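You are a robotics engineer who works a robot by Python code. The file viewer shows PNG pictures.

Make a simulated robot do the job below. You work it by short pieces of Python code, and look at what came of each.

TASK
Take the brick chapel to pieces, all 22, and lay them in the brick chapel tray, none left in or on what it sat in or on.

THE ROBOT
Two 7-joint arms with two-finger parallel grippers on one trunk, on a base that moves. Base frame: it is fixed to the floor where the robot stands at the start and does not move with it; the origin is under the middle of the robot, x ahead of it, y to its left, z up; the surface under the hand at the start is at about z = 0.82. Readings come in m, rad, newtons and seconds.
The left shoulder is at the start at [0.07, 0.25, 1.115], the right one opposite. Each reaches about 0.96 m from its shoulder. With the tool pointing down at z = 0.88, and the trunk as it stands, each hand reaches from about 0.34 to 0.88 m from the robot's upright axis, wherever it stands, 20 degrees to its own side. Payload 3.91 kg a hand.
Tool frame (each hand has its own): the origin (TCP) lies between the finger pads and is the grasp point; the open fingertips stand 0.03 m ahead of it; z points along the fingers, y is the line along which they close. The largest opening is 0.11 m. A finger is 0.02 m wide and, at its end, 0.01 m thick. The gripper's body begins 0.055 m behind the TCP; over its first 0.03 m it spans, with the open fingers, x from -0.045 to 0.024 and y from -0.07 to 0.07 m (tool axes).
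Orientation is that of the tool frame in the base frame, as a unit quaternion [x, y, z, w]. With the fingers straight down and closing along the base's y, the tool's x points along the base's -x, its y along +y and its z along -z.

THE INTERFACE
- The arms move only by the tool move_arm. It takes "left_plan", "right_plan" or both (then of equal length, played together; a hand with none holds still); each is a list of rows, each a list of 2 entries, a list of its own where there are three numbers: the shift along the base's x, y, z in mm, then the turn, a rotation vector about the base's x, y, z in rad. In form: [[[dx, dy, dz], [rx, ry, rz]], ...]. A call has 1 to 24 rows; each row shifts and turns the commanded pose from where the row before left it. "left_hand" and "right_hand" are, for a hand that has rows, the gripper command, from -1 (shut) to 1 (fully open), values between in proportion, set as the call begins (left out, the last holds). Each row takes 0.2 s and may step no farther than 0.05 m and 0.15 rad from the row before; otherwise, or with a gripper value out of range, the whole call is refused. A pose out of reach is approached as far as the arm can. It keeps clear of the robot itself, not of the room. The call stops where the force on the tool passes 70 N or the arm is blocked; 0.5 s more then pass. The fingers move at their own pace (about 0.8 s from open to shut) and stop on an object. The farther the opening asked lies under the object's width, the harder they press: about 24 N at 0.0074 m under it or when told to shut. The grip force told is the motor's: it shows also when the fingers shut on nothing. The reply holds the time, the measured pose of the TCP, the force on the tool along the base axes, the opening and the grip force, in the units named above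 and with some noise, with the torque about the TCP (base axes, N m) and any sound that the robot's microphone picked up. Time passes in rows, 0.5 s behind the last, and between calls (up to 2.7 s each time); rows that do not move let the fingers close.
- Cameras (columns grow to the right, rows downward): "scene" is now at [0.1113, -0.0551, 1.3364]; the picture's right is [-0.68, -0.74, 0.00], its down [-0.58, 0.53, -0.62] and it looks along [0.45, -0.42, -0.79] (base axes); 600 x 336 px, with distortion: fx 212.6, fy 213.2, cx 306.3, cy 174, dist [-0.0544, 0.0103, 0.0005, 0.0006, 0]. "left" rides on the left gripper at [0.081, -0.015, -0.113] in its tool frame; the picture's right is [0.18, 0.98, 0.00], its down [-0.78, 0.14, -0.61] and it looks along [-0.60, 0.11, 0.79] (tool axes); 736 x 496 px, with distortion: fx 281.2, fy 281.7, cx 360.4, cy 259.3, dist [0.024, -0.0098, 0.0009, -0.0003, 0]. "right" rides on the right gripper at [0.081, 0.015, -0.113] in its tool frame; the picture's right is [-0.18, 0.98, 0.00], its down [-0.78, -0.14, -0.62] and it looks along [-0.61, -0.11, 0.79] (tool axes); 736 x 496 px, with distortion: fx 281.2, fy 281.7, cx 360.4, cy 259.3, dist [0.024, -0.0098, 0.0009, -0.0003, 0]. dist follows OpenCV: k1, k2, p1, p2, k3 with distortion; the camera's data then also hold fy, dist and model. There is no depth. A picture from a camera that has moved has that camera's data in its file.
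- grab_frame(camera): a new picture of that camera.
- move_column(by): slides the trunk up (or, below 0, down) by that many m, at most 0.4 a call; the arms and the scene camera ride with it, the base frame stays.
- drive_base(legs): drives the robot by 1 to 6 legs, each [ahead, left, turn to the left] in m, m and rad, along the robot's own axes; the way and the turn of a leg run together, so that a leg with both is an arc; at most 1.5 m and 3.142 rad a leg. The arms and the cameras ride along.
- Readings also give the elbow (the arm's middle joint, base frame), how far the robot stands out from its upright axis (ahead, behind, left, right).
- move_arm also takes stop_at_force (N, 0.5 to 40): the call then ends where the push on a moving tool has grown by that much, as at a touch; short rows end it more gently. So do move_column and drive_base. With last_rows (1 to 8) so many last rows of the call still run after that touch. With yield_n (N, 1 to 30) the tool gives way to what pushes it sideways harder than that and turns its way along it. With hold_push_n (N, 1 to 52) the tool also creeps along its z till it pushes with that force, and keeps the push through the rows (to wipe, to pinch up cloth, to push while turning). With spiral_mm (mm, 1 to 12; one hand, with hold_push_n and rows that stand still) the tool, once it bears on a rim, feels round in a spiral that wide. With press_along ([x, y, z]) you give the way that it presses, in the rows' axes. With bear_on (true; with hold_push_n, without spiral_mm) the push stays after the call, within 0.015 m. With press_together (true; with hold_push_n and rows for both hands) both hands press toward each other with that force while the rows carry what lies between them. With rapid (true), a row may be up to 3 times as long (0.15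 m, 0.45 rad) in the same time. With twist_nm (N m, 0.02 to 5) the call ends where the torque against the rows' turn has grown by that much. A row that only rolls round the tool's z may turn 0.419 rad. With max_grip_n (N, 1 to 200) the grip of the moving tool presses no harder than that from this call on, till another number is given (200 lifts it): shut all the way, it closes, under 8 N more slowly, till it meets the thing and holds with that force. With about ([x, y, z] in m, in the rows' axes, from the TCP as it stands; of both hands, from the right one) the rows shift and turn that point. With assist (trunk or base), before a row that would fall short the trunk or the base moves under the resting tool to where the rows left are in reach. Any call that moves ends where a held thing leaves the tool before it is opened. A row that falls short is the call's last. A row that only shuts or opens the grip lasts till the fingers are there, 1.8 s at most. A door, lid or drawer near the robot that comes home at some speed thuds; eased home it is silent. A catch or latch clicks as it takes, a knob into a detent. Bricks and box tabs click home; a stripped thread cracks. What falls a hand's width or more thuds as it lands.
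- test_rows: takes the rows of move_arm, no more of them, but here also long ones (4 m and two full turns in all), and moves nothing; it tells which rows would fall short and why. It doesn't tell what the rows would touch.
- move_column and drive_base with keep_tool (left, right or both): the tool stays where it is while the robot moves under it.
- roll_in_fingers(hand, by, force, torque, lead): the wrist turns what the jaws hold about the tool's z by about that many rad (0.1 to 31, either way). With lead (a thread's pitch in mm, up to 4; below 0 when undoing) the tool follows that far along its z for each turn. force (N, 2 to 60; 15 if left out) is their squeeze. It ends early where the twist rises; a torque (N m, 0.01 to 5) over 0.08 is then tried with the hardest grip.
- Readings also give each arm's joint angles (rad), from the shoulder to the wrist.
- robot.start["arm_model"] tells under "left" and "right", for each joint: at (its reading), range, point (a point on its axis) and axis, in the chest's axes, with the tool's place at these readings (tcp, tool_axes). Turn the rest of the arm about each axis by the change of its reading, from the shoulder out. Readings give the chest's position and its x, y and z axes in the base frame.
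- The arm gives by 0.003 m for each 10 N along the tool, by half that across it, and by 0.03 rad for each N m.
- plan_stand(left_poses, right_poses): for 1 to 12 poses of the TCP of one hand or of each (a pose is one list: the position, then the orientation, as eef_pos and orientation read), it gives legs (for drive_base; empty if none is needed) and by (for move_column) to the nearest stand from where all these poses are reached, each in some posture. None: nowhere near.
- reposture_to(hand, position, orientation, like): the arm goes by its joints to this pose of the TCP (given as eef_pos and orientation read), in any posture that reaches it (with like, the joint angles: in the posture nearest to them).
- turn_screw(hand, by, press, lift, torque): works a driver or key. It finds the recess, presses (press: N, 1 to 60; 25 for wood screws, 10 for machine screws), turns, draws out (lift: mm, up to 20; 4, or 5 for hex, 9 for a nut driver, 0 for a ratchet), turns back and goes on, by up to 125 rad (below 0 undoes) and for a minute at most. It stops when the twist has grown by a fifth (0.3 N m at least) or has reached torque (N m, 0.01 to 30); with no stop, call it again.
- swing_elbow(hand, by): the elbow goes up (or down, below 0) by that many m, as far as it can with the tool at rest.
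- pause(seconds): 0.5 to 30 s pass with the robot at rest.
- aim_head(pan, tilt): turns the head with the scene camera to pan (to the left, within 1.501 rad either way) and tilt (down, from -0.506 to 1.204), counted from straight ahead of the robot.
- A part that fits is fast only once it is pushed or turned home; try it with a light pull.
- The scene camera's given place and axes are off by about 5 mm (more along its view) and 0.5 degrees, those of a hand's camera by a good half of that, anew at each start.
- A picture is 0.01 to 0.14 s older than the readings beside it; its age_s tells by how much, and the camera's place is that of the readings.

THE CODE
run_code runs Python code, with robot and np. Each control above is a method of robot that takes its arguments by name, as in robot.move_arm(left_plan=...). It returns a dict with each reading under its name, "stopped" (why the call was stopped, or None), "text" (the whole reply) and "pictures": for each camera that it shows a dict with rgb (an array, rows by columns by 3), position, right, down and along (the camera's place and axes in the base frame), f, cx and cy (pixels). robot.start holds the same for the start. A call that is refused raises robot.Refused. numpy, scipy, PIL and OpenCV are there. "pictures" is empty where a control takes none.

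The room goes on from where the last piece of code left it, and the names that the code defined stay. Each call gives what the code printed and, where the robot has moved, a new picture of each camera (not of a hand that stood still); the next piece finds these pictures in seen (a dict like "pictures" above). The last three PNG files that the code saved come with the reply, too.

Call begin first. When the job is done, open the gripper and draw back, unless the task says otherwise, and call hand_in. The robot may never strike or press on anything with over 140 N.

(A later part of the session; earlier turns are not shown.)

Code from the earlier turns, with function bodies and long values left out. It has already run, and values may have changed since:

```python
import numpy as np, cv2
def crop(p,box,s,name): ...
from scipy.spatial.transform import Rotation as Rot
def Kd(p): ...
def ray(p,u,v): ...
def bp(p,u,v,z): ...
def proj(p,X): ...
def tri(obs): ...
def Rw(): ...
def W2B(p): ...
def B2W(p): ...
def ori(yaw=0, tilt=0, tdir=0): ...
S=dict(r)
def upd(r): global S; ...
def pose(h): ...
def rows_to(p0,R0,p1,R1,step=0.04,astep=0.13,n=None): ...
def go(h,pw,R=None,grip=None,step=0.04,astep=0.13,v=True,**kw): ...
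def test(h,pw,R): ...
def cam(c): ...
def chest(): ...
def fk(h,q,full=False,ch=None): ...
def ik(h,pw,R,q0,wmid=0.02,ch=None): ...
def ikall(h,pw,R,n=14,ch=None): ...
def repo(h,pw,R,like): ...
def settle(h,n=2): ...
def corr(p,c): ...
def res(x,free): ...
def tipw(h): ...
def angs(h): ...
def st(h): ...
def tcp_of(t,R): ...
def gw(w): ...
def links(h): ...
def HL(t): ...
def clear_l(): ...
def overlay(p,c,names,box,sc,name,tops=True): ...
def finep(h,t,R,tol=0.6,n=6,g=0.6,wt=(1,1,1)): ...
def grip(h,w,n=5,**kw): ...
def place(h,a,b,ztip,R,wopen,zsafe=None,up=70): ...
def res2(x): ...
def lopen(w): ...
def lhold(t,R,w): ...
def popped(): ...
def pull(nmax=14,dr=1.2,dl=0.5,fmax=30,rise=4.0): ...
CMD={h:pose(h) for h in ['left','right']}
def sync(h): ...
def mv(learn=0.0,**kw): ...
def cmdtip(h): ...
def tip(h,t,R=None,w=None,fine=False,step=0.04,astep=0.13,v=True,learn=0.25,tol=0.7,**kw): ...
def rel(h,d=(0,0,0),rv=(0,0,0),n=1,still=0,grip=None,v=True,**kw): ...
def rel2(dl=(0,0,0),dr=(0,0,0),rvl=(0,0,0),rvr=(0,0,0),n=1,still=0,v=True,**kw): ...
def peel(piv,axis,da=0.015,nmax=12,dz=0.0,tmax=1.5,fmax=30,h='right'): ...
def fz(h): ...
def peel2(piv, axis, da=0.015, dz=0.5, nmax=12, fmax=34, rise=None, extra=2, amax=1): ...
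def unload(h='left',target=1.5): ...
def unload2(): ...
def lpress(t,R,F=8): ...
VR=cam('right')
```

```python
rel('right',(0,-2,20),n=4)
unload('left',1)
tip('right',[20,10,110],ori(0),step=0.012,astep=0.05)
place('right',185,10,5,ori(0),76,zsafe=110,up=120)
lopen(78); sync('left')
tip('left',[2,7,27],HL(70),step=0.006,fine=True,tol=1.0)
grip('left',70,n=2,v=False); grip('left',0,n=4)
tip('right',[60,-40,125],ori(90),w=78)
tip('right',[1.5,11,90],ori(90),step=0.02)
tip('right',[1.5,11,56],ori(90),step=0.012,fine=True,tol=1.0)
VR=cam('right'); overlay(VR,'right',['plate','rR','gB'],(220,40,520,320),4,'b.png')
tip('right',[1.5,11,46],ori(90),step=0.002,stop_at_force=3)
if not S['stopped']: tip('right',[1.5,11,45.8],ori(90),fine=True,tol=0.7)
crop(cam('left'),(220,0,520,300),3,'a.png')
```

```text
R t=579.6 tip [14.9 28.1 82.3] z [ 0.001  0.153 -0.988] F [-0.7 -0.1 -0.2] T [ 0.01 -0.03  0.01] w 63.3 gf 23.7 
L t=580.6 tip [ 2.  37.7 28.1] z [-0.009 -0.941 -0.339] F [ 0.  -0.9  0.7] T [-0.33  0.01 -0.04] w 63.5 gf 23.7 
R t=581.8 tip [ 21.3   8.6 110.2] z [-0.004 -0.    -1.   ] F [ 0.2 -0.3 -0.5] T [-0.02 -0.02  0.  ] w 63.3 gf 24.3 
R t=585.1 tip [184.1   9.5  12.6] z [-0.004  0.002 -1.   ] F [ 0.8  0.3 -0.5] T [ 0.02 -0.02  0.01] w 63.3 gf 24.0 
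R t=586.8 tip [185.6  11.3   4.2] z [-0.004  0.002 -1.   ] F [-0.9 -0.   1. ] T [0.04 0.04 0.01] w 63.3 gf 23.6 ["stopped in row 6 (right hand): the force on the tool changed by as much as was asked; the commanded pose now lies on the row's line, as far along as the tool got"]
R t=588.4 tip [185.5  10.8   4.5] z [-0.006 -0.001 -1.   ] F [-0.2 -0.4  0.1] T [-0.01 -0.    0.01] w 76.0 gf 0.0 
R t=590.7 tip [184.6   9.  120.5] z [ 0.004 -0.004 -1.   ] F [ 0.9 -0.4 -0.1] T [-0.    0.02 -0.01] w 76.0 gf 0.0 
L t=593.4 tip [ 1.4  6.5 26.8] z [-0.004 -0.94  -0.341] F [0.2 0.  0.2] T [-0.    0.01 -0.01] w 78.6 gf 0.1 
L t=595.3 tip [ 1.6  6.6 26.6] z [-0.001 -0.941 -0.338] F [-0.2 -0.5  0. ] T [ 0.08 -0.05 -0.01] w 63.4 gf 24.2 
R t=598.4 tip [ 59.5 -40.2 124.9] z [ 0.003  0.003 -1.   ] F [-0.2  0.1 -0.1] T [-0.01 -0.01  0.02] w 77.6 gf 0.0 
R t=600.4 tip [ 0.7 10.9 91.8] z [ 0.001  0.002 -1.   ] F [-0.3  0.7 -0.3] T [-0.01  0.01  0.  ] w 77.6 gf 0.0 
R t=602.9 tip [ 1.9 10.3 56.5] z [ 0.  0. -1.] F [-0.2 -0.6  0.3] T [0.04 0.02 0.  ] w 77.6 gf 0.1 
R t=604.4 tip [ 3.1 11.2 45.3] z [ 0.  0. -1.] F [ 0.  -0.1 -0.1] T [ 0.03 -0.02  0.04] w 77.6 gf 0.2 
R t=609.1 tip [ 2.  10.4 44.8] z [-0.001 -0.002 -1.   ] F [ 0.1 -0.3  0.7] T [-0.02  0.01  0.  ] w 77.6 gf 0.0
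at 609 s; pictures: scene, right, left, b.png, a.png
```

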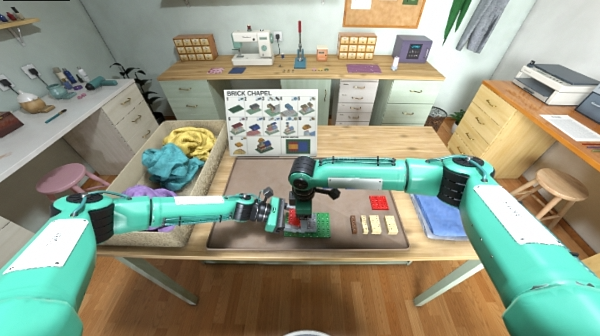

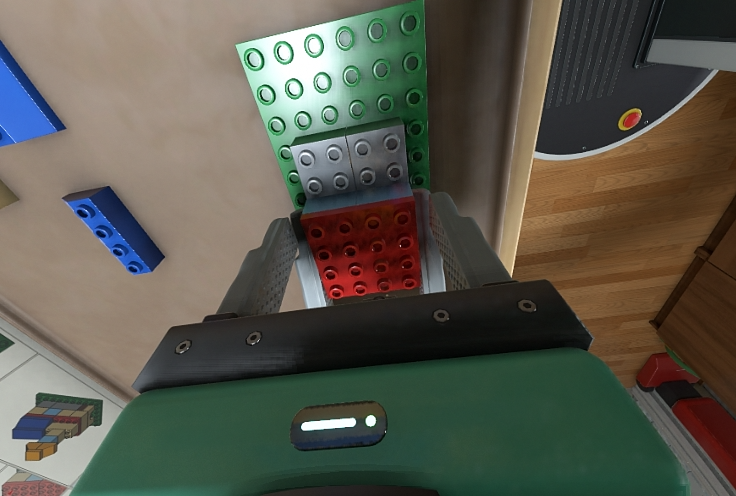

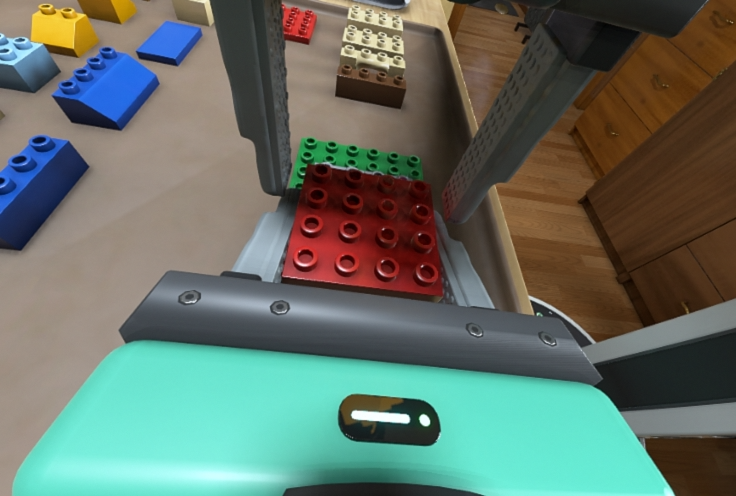

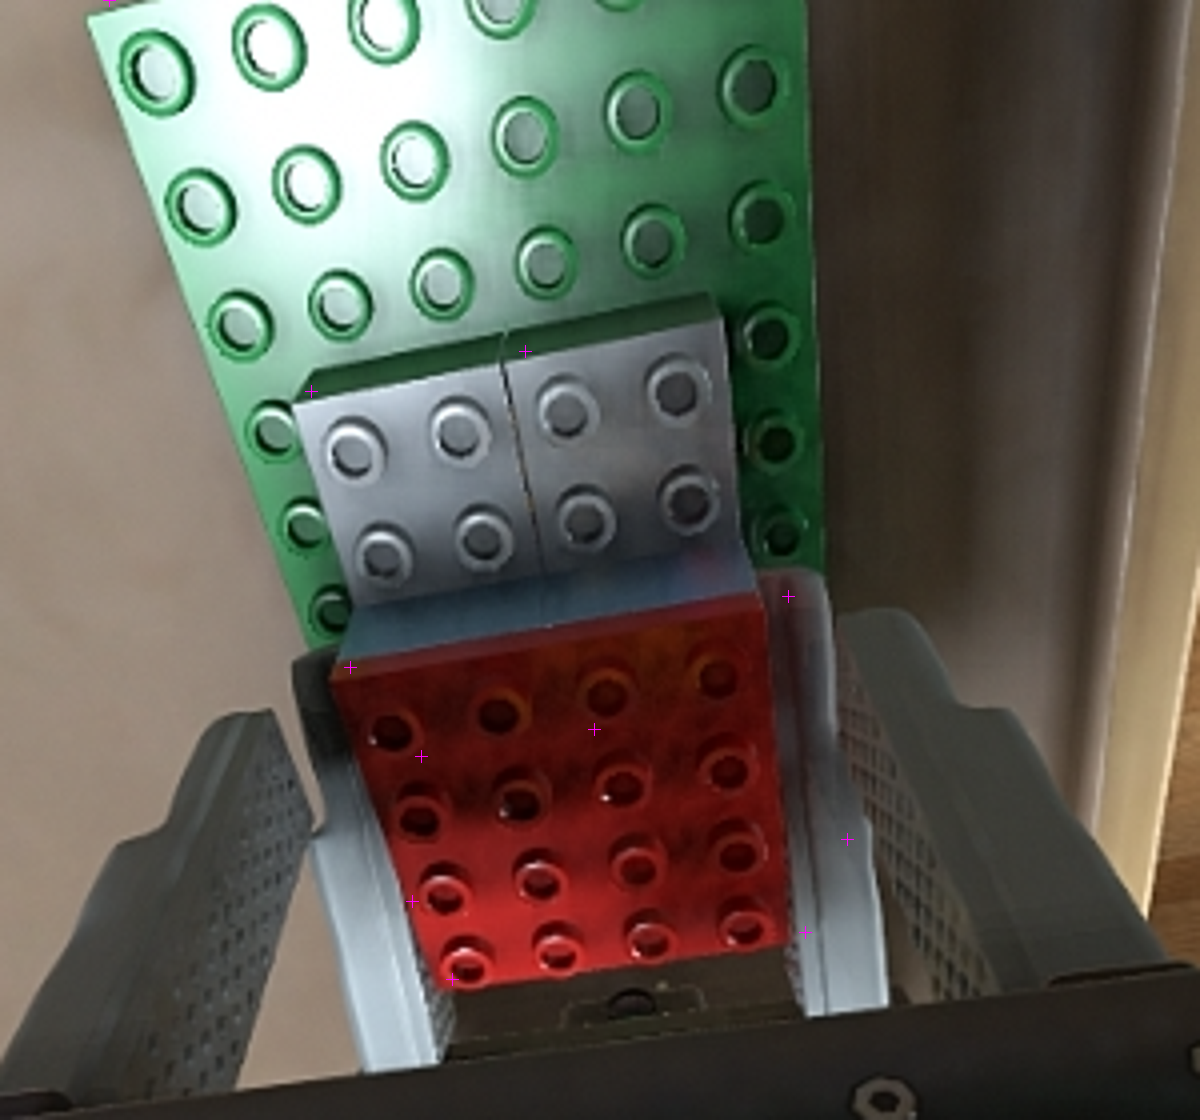

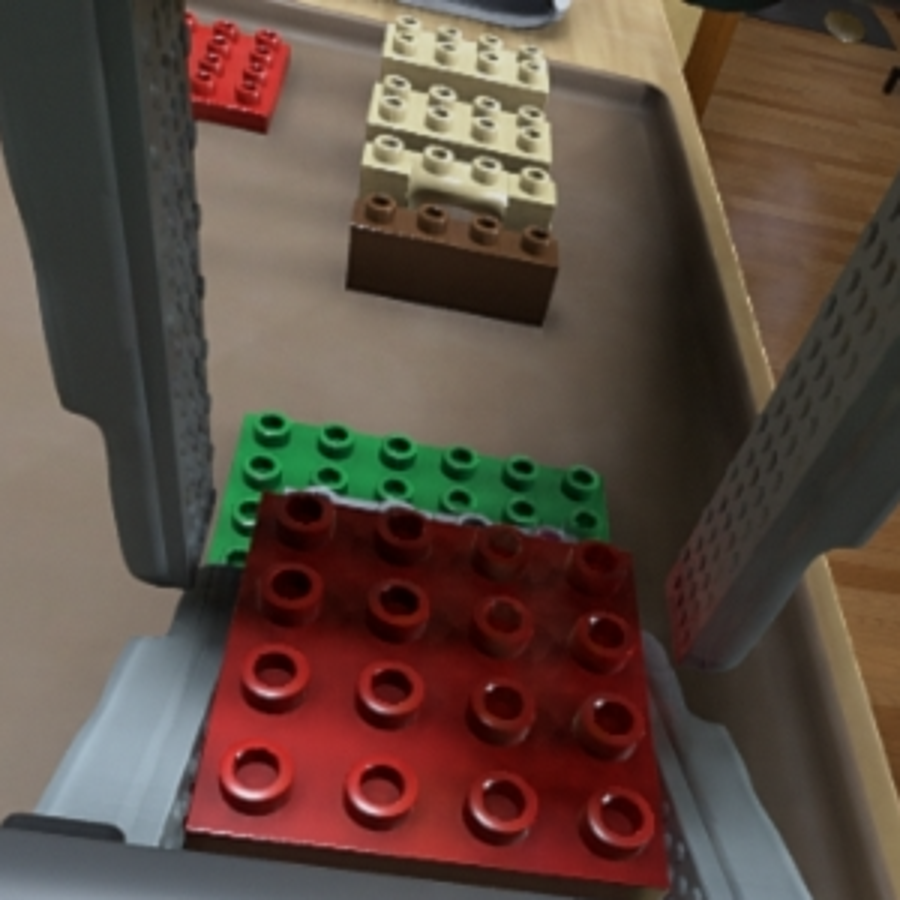

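```python
for i in range(4):
    z=tipw('right')[2]
    if 45.3<z<46.3: break
    rel('right',(0,0,0.6*(45.8-z)),still=2)
grip('right',0,n=4)
rel('left',(0,0,-2),still=1)
tot=peel2([1.5,65.5,44.8],(-1,0,0),da=0.008,dz=1.05,nmax=10,fmax=31,extra=4)
crop(cam('left'),(220,0,520,300),3,'a.png')
crop(cam('right'),(260,100,480,320),5,'b.png')
```

```text
R t=609.8 tip [ 2.6 11.5 47.2] z [-0.001 -0.002 -1.   ] F [ 0.2 -0.5 -1.1] T [-0.02 -0.   -0.01] w 77.6 gf 0.1 
R t=610.5 tip [ 1.9 11.  45.9] z [-0.001 -0.002 -1.   ] F [ 0.1 -0.1 -0.3] T [-0.    0.01 -0.03] w 77.6 gf 0.2 
R t=611.7 tip [ 1.9 10.6 45.9] z [-0.002 -0.003 -1.   ] F [-0.1 -1.7  0.4] T [ 0.2  -0.02  0.13] w 62.9 gf 23.4 
L t=612.2 tip [ 1.3  6.7 26.6] z [-0.001 -0.941 -0.338] F [-2.3  1.9  6.1] T [-0.1  -0.06  0.01] w 63.4 gf 24.2 
R t=612.7 tip [ 1.9 10.7 45.9] z [-0.002 -0.006 -1.   ] F [ 1.2 -1.4 -2.3] T [-0.3  -0.04 -0.08] w 62.9 gf 23.3 
      left tip [ 1.3  6.7 26.6] Fz 7.6
R t=613.2 tip [ 2.1 11.  46.3] z [-0.003 -0.013 -1.   ] F [ 0.7  0.4 -7.4] T [ 0.13 -0.09 -0.2 ] w 62.9 gf 24.0 
      left tip [ 1.4  6.9 27.1] Fz 10.9
R t=613.7 tip [ 1.7 11.1 46.4] z [-0.002 -0.019 -1.   ] F [  1.5   0.5 -10.7] T [-0.1  -0.1  -0.13] w 62.9 gf 23.8 
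      left tip [ 1.5  6.7 27.5] Fz 13.7
R t=614.2 tip [ 2.5 10.6 47.3] z [-0.002 -0.032 -0.999] F [  3.4  -0.5 -12.5] T [ 0.21 -0.07 -0.26] w 62.9 gf 24.0 
      left tip [ 1.4  5.6 26.5] Fz 14.7
R t=614.9 tip [ 2.2 10.6 47.7] z [-0.003 -0.039 -0.999] F [  4.3   0.2 -15.3] T [ 0.2   0.03 -0.25] w 62.9 gf 23.8 
      left tip [ 1.1  5.6 26.7] Fz 17.9
R t=615.4 tip [ 1.1 10.7 48.2] z [-0.001 -0.046 -0.999] F [  2.9   0.3 -18.5] T [ 0.14 -0.07 -0.28] w 62.9 gf 23.9 
      left tip [ 1.1  5.7 26.9] Fz 18.9
R t=615.9 tip [ 1.  10.9 48.7] z [-0.002 -0.054 -0.999] F [  4.6   0.1 -21.2] T [ 0.12 -0.04 -0.35] w 62.9 gf 24.1 
      left tip [ 1.   5.8 27. ] Fz 23.7
R t=616.4 tip [ 0.9 11.8 48.6] z [-0.001 -0.068 -0.998] F [  4.6   2.2 -21.5] T [-0.01 -0.08 -0.33] w 62.9 gf 23.8 
      left tip [ 0.8  5.9 26.9] Fz 25.4
R t=617.0 tip [ 0.5 11.7 50. ] z [-0.003 -0.077 -0.997] F [  5.9   1.6 -22.9] T [ 0.01  0.05 -0.23] w 62.9 gf 23.8 
      left tip [ 0.8  5.8 27. ] Fz 28.7
R t=617.7 tip [ 0.7 10.7 50.9] z [-0.001 -0.081 -0.997] F [  5.9   1.5 -25.7] T [ 0.04 -0.12 -0.21] w 62.8 gf 24.2 
      left tip [ 0.9  5.2 26.8] Fz 27.4
at 618 s; pictures: scene, right, a.png, b.png
```

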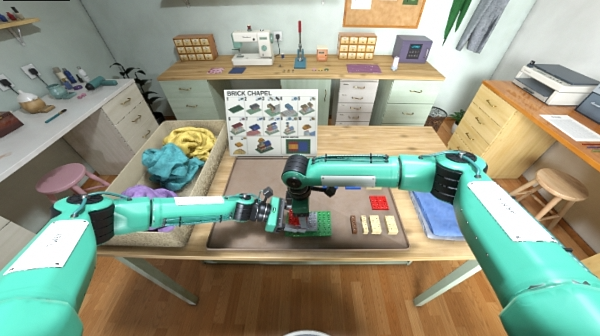

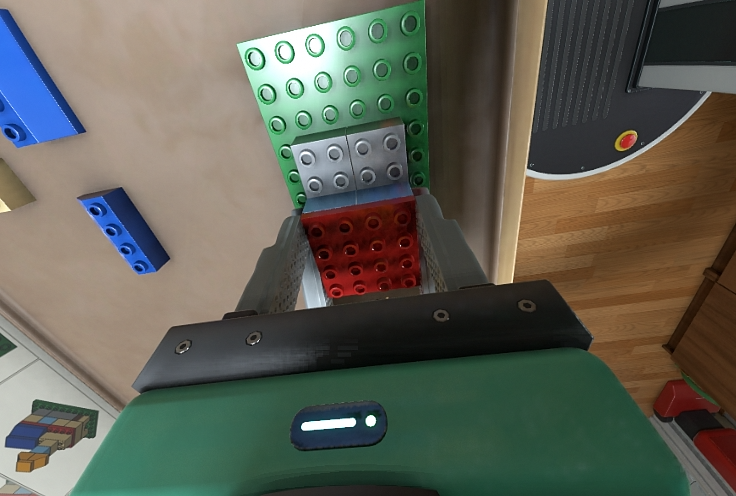

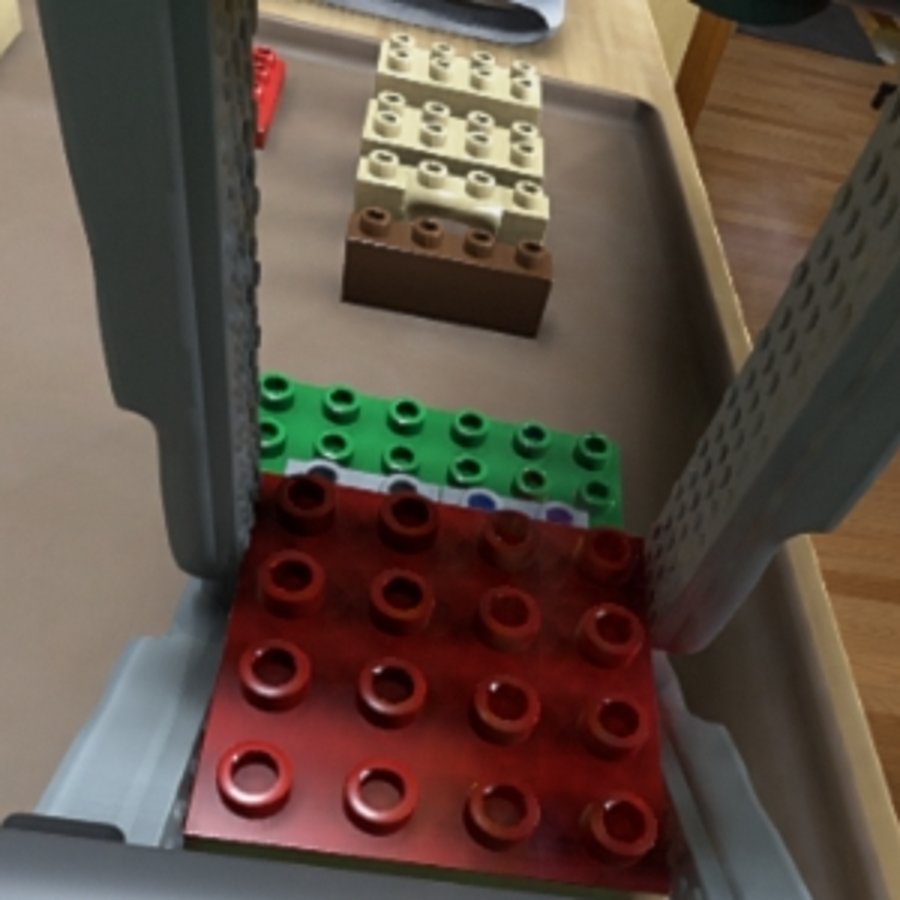

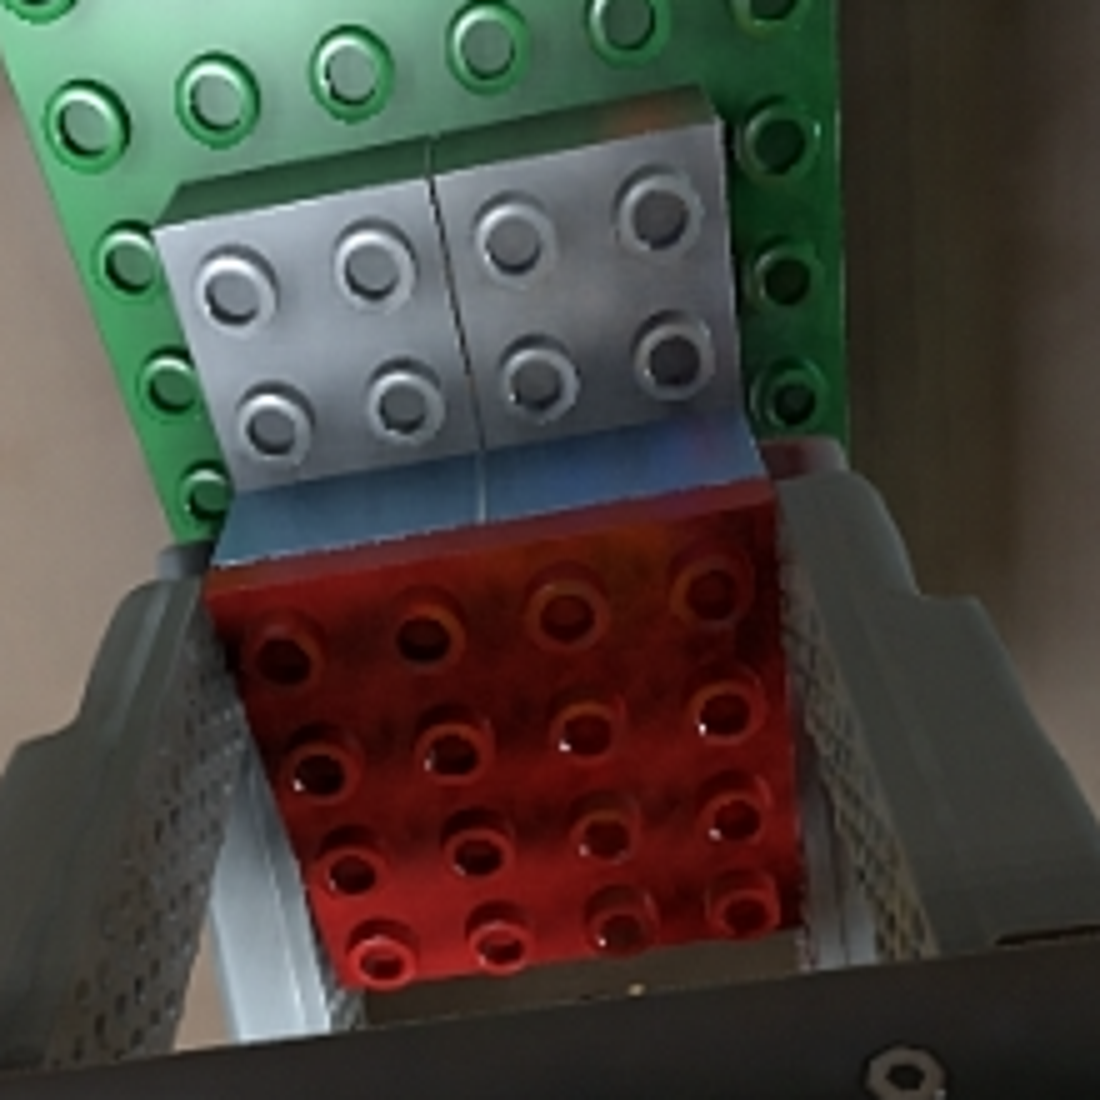

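```python
for i in range(5):
    rel2((0,0,-1.3),(0,0,0.2),still=2,v=False); st('right'); print('      left',np.round(tipw('left'),1),fz('left'))
    if popped() or fz('left')>42 or fz('right')<-34: break
crop(cam('left'),(220,0,520,300),3,'a.png')
crop(cam('right'),(260,100,480,320),5,'b.png')
```

```text
R t=618.5 tip [ 1.4 11.  53.2] z [-0.003 -0.084 -0.996] F [  5.8   2.  -22.6] T [ 0.01 -0.03 -0.23] w 62.8 gf 23.4 
      left [ 0.9  5.4 26.2] 29.5
R t=619.2 tip [ 1.5 11.  53.3] z [-0.005 -0.083 -0.997] F [  6.5   2.5 -23.3] T [ 0.06  0.1  -0.21] w 62.8 gf 23.6 
      left [ 1.6  6.  27.4] 32.8
R t=620.0 tip [ 1.6 11.1 53.7] z [-0.004 -0.084 -0.996] F [  5.8   1.6 -21.3] T [ 0.01  0.04 -0.23] w 62.8 gf 23.9 
      left [ 2.4  5.7 26.5] 31.7
R t=620.7 tip [ 2.2 11.1 52.6] z [-0.003 -0.084 -0.996] F [  5.8   1.2 -21.6] T [ 0.04  0.07 -0.15] w 62.8 gf 23.9 
      left [ 2.3  5.8 25.9] 33.6
R t=621.4 tip [ 2.1 11.1 52.4] z [-0.004 -0.081 -0.997] F [  5.9   0.4 -23.1] T [ 0.09  0.05 -0.12] w 62.8 gf 23.9 
      left [ 2.3  6.5 24.8] 36.5
at 621 s; pictures: scene, left, a.png, b.png
```

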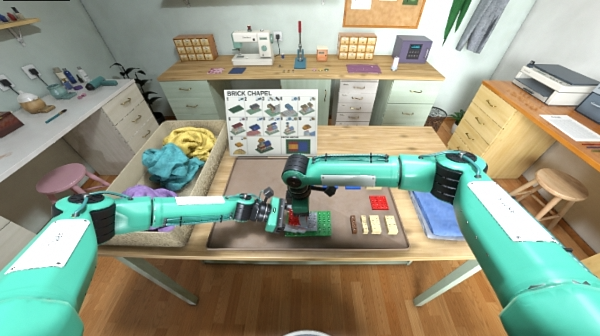

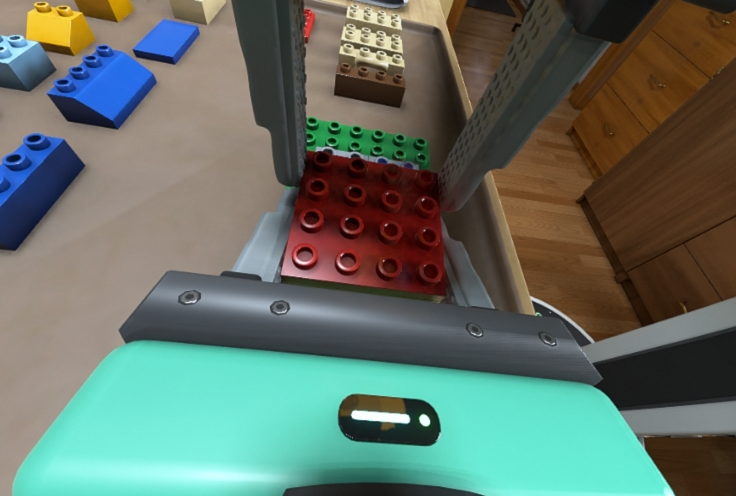

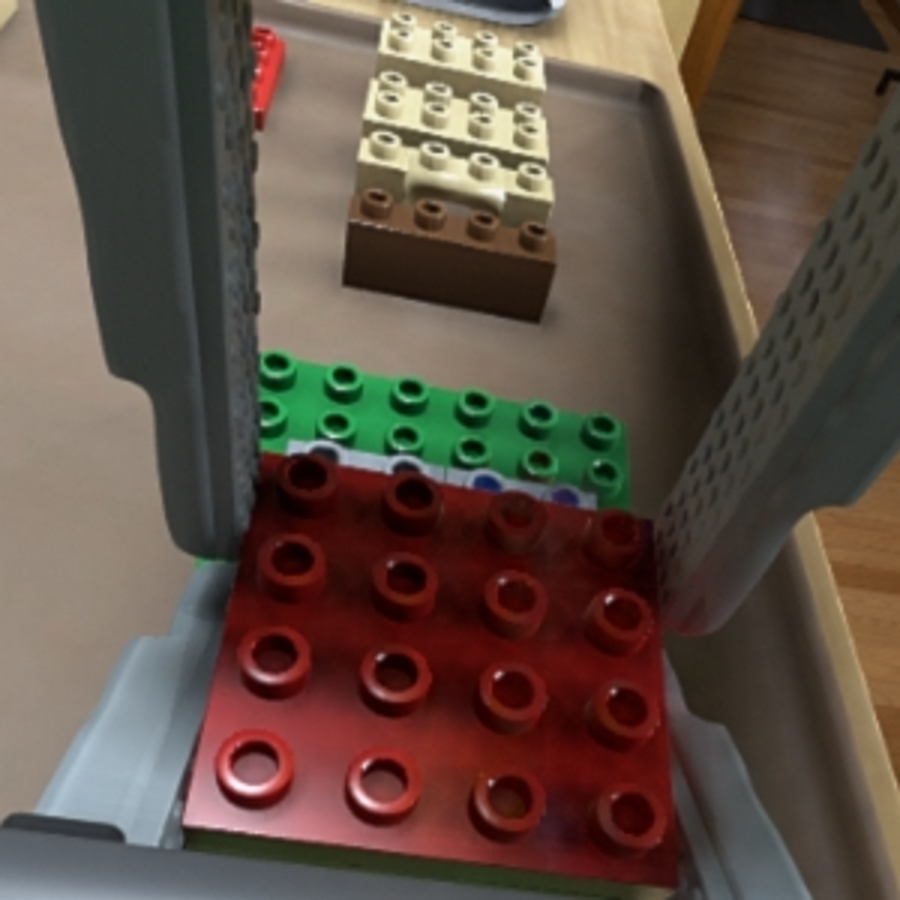

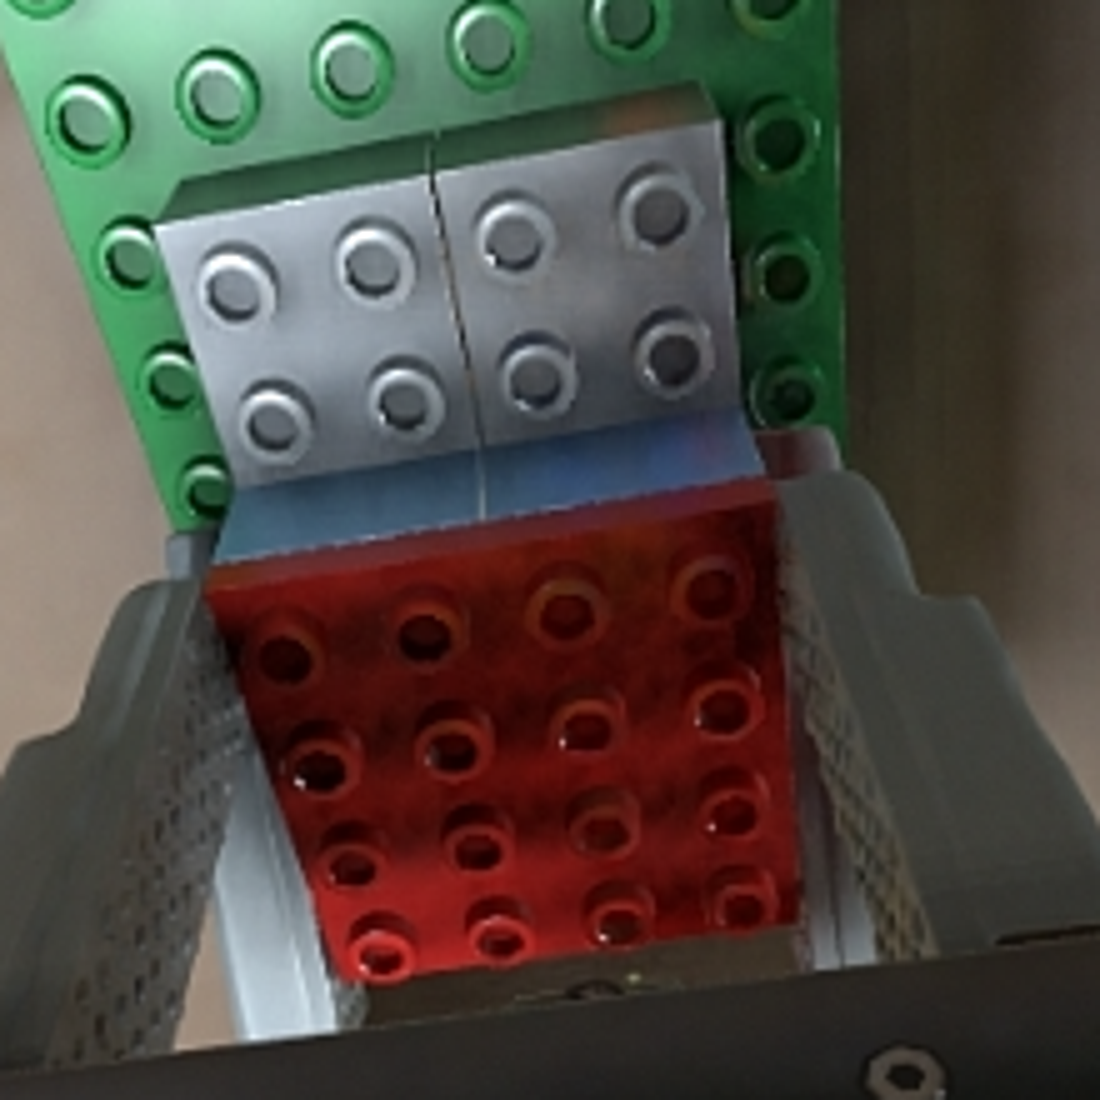

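```python
for i in range(7):
    rel2((0,0,-0.4),(0,0,1.1),rvr=(-0.003,0,0),still=1,v=False); st('right'); print('      left',np.round(tipw('left'),1),fz('left'))
    if popped() or fz('left')>45 or fz('right')<-34: break
crop(cam('left'),(220,0,520,300),3,'a.png')
crop(cam('right'),(260,100,480,320),5,'b.png')
```

```text
R t=621.9 tip [ 2.1 11.1 52.6] z [-0.004 -0.081 -0.997] F [  8.2   2.4 -27. ] T [ 0.06 -0.05 -0.2 ] w 62.8 gf 23.8 
      left [ 2.4  6.5 24.9] 37.6
R t=623.1 tip [ 1.7 12.  65.4] z [ 0.    -0.09  -0.996] F [ 1.  -0.2  0.4] T [-0.01  0.01  0.01] w 0.0 gf 15.1 ['heard: pop, pop, pop', 'stopped in row 2 (right hand): the held thing left the tool; the commanded pose is now the measured one']
      left [ 2.6  6.8 19.9] 4.3
at 623 s; pictures: scene, right, left, a.png, b.png
```

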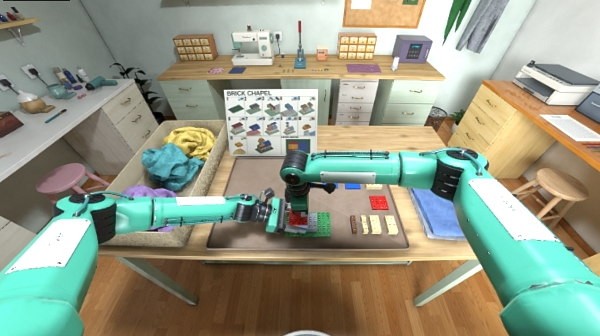

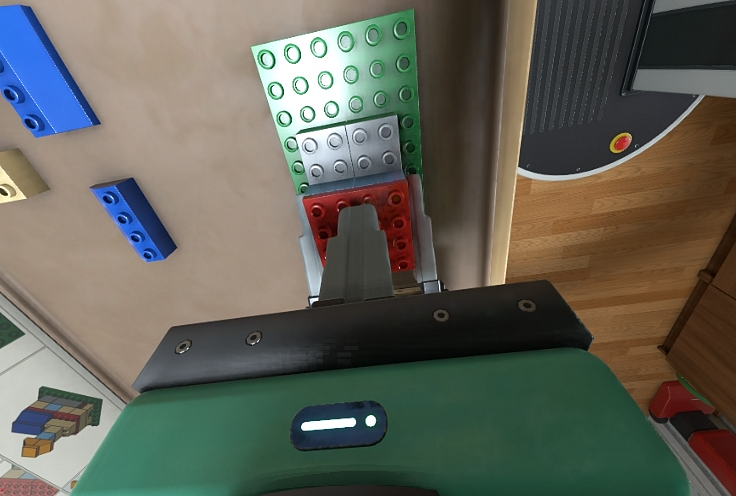

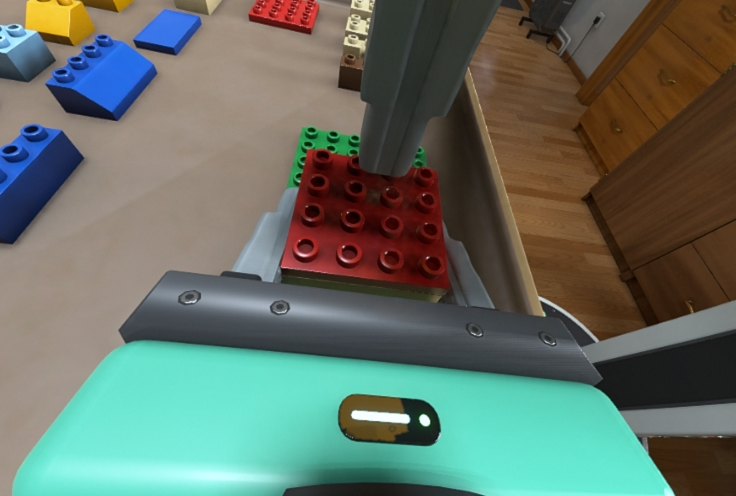

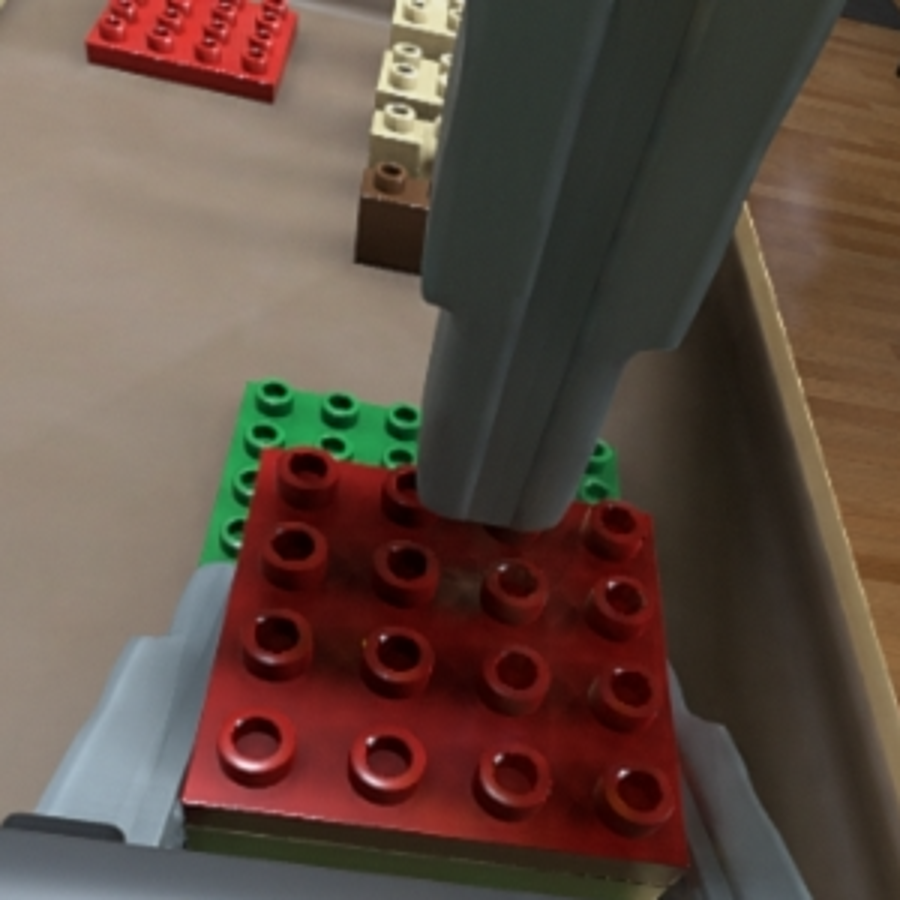

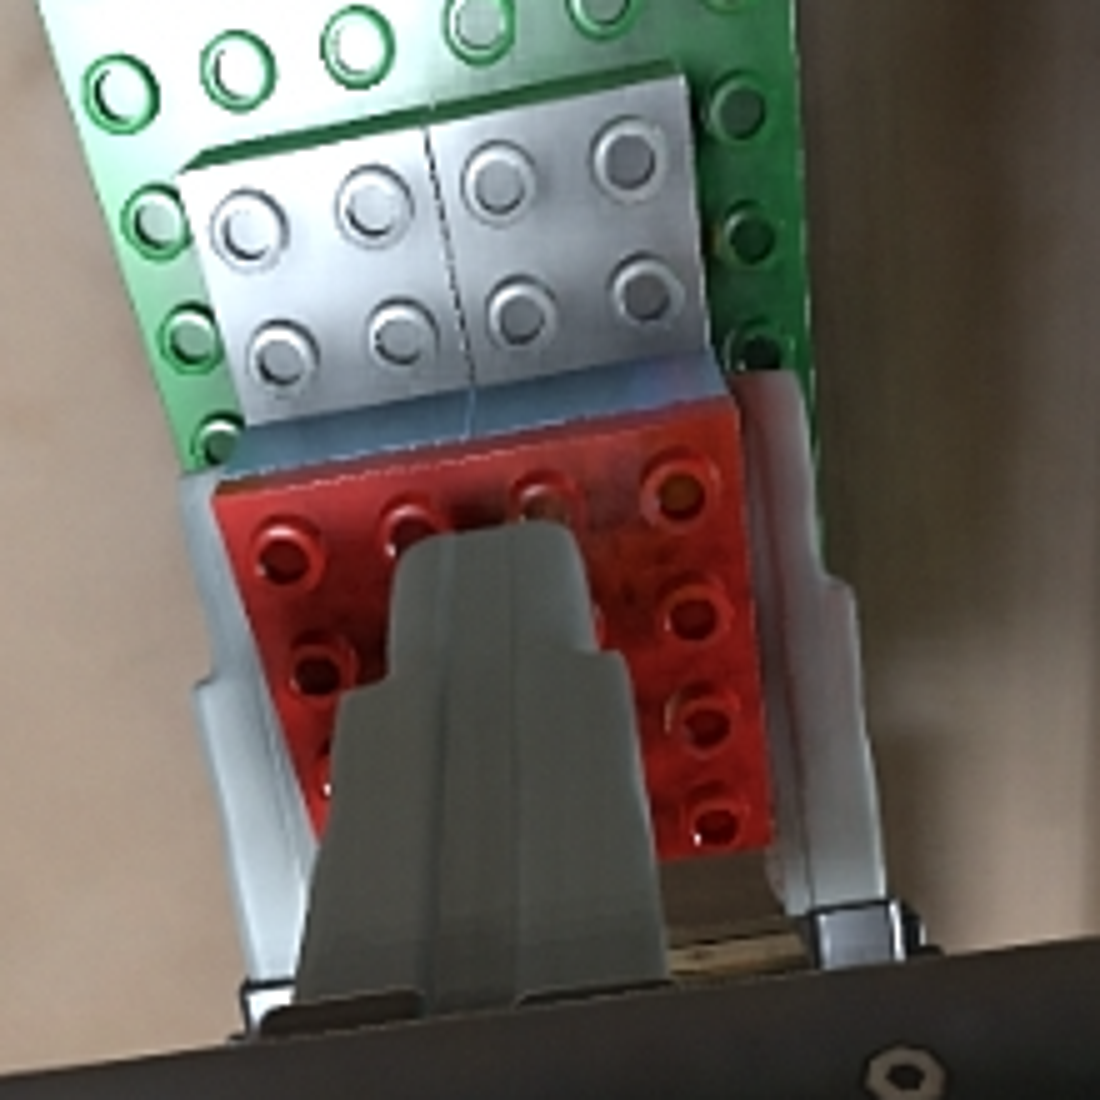

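```python
sync('left'); sync('right')
rel('right',(0,0,6),n=2,grip=gw(78),still=3)
tip('right',[2.3,11,60],ori(90),step=0.008,fine=True,tol=1.0)
crop(cam('right'),(260,100,480,320),5,'b.png')
tip('right',[2.3,11,45.6],ori(90),step=0.004,fine=True,tol=0.7)
for i in range(4):
    z=tipw('right')[2]
    if 45.1<z<45.9: break
    rel('right',(0,0,0.5*(45.5-z)),still=2)
grip('right',0,n=4)
def peel3(piv,axis,da=0.015,dz=0.5,nmax=12,fmax=34,rise=None,extra=2,gain=1.0):
    z0=tipw('right')[2]
    for i in range(nmax):
        rv=np.array(axis,float)*da
        tcp=B2W(CMD['right'][0])*1000; r_=tcp-np.array(piv)
        f=Rw().inv().apply(S['right_contact_force'])
        d=Rot.from_rotvec(rv).apply(r_)-r_+[0.12*f[0],0.08*f[1],dz]
        dl=float(np.clip(-0.22*(gain*max(-fz('right'),0)+extra+2-fz('left')),-1.5,1.5))
        rel2((0,0,dl),d,rvr=rv,still=1,v=False); st('right')
        print('      left tip',np.round(tipw('left'),1),'Fz %.1f'%fz('left'))
        if -fz('right')>fmax or (rise and tipw('right')[2]>z0+rise) or S['stopped']: break
rel('left',(0,0,-2),still=1)
peel3([2,65.5,44.8],(-1,0,0),da=0.004,dz=1.0,nmax=12,fmax=27,extra=5,rise=9)
crop(cam('left'),(220,0,520,300),3,'a.png')
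crop(cam('right'),(260,100,480,320),5,'c.png')
```

```text
R t=624.2 tip [ 0.1 12.7 71.2] z [-0.001 -0.088 -0.996] F [-0.2  0.1 -0.4] T [-0.02 -0.    0.02] w 78.1 gf 0.0 
R t=625.8 tip [ 1.7 11.3 60. ] z [ 0.001  0.002 -1.   ] F [-1.2  0.8  0.4] T [-0.01 -0.01  0.  ] w 78.1 gf 0.0 
R t=631.3 tip [ 2.4 10.6 46.6] z [ 0.001  0.002 -1.   ] F [ 0.1  0.2 -0.2] T [-0.01  0.02  0.01] w 78.1 gf 0.2 
R t=632.0 tip [ 3.2 13.3 45.2] z [ 0.001  0.002 -1.   ] F [0.  0.  0.4] T [-0.01 -0.03 -0.03] w 78.1 gf 0.1 
R t=633.2 tip [ 3.5 13.1 44.9] z [ 0.001  0.002 -1.   ] F [ 0.6 -1.4  0.1] T [ 0.   -0.06 -0.02] w 63.0 gf 24.0 
L t=633.7 tip [ 2.5  7.3 19.9] z [-0.002 -0.936 -0.353] F [-1.  -0.2  9.7] T [-0.08 -0.12  0.05] w 63.6 gf 24.0 
R t=634.4 tip [ 3.5 13.3 45.1] z [ 0.002 -0.001 -1.   ] F [ 1.8  0.8 -2.9] T [ 0.26 -0.01  0.03] w 63.0 gf 24.1 
      left tip [ 3.   5.6 18.7] Fz 10.4
R t=634.9 tip [ 3.6 13.3 45.2] z [ 0.002 -0.007 -1.   ] F [ 1.6 -0.4 -4.3] T [-0.22 -0.06  0.06] w 63.0 gf 23.7 
      left tip [ 3.   5.6 18.9] Fz 9.1
R t=635.5 tip [ 3.9 12.5 44.6] z [ 0.002 -0.014 -1.   ] F [ 2.6  1.  -8.2] T [-0.22 -0.13 -0.06] w 63.0 gf 23.5 
      left tip [ 3.3  5.2 19.3] Fz 11.9
R t=635.9 tip [ 3.9 12.5 44.8] z [ 0.002 -0.017 -1.   ] F [ 1.5 -1.7 -9.1] T [ 0.16 -0.08 -0.02] w 63.0 gf 23.8 
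      left tip [ 3.3  5.2 19.5] Fz 12.3
R t=636.4 tip [ 4.5 12.3 45. ] z [ 0.003 -0.018 -1.   ] F [ -0.    0.6 -14.9] T [-0.13 -0.07  0.02] w 63.0 gf 24.0 
      left tip [ 3.2  5.2 20.2] Fz 14.4
R t=636.9 tip [ 3.3 11.4 46.5] z [ 0.002 -0.03  -1.   ] F [  0.5  -1.6 -15.1] T [-0.01 -0.05 -0.09] w 63.0 gf 23.5 
      left tip [ 3.4  5.1 20.6] Fz 17.4
R t=637.4 tip [ 3.2 11.5 46.6] z [ 0.003 -0.031 -1.   ] F [  1.   -0.6 -17.7] T [-0.11 -0.1  -0.04] w 63.0 gf 23.7 
      left tip [ 3.3  5.2 20.7] Fz 21.1
R t=638.0 tip [ 3.2 11.5 46.8] z [ 0.002 -0.032 -0.999] F [  1.3  -1.  -22.3] T [-0.08 -0.12 -0.03] w 63.0 gf 23.8 
      left tip [ 3.4  5.1 20.8] Fz 24.0
R t=638.7 tip [ 3.8 11.4 46. ] z [ 0.    -0.038 -0.999] F [  1.6  -2.2 -25.1] T [-0.08 -0.19  0.04] w 63.0 gf 23.8 
      left tip [ 3.8  5.4 21.2] Fz 26.4
R t=639.1 tip [ 3.9 11.4 46.3] z [-0.001 -0.04  -0.999] F [  1.7  -0.1 -29.2] T [-0.04 -0.1   0.02] w 63.0 gf 23.7 
      left tip [ 4.   5.2 21.4] Fz 30.3
at 639 s; pictures: scene, right, b.png, a.png, c.png
```

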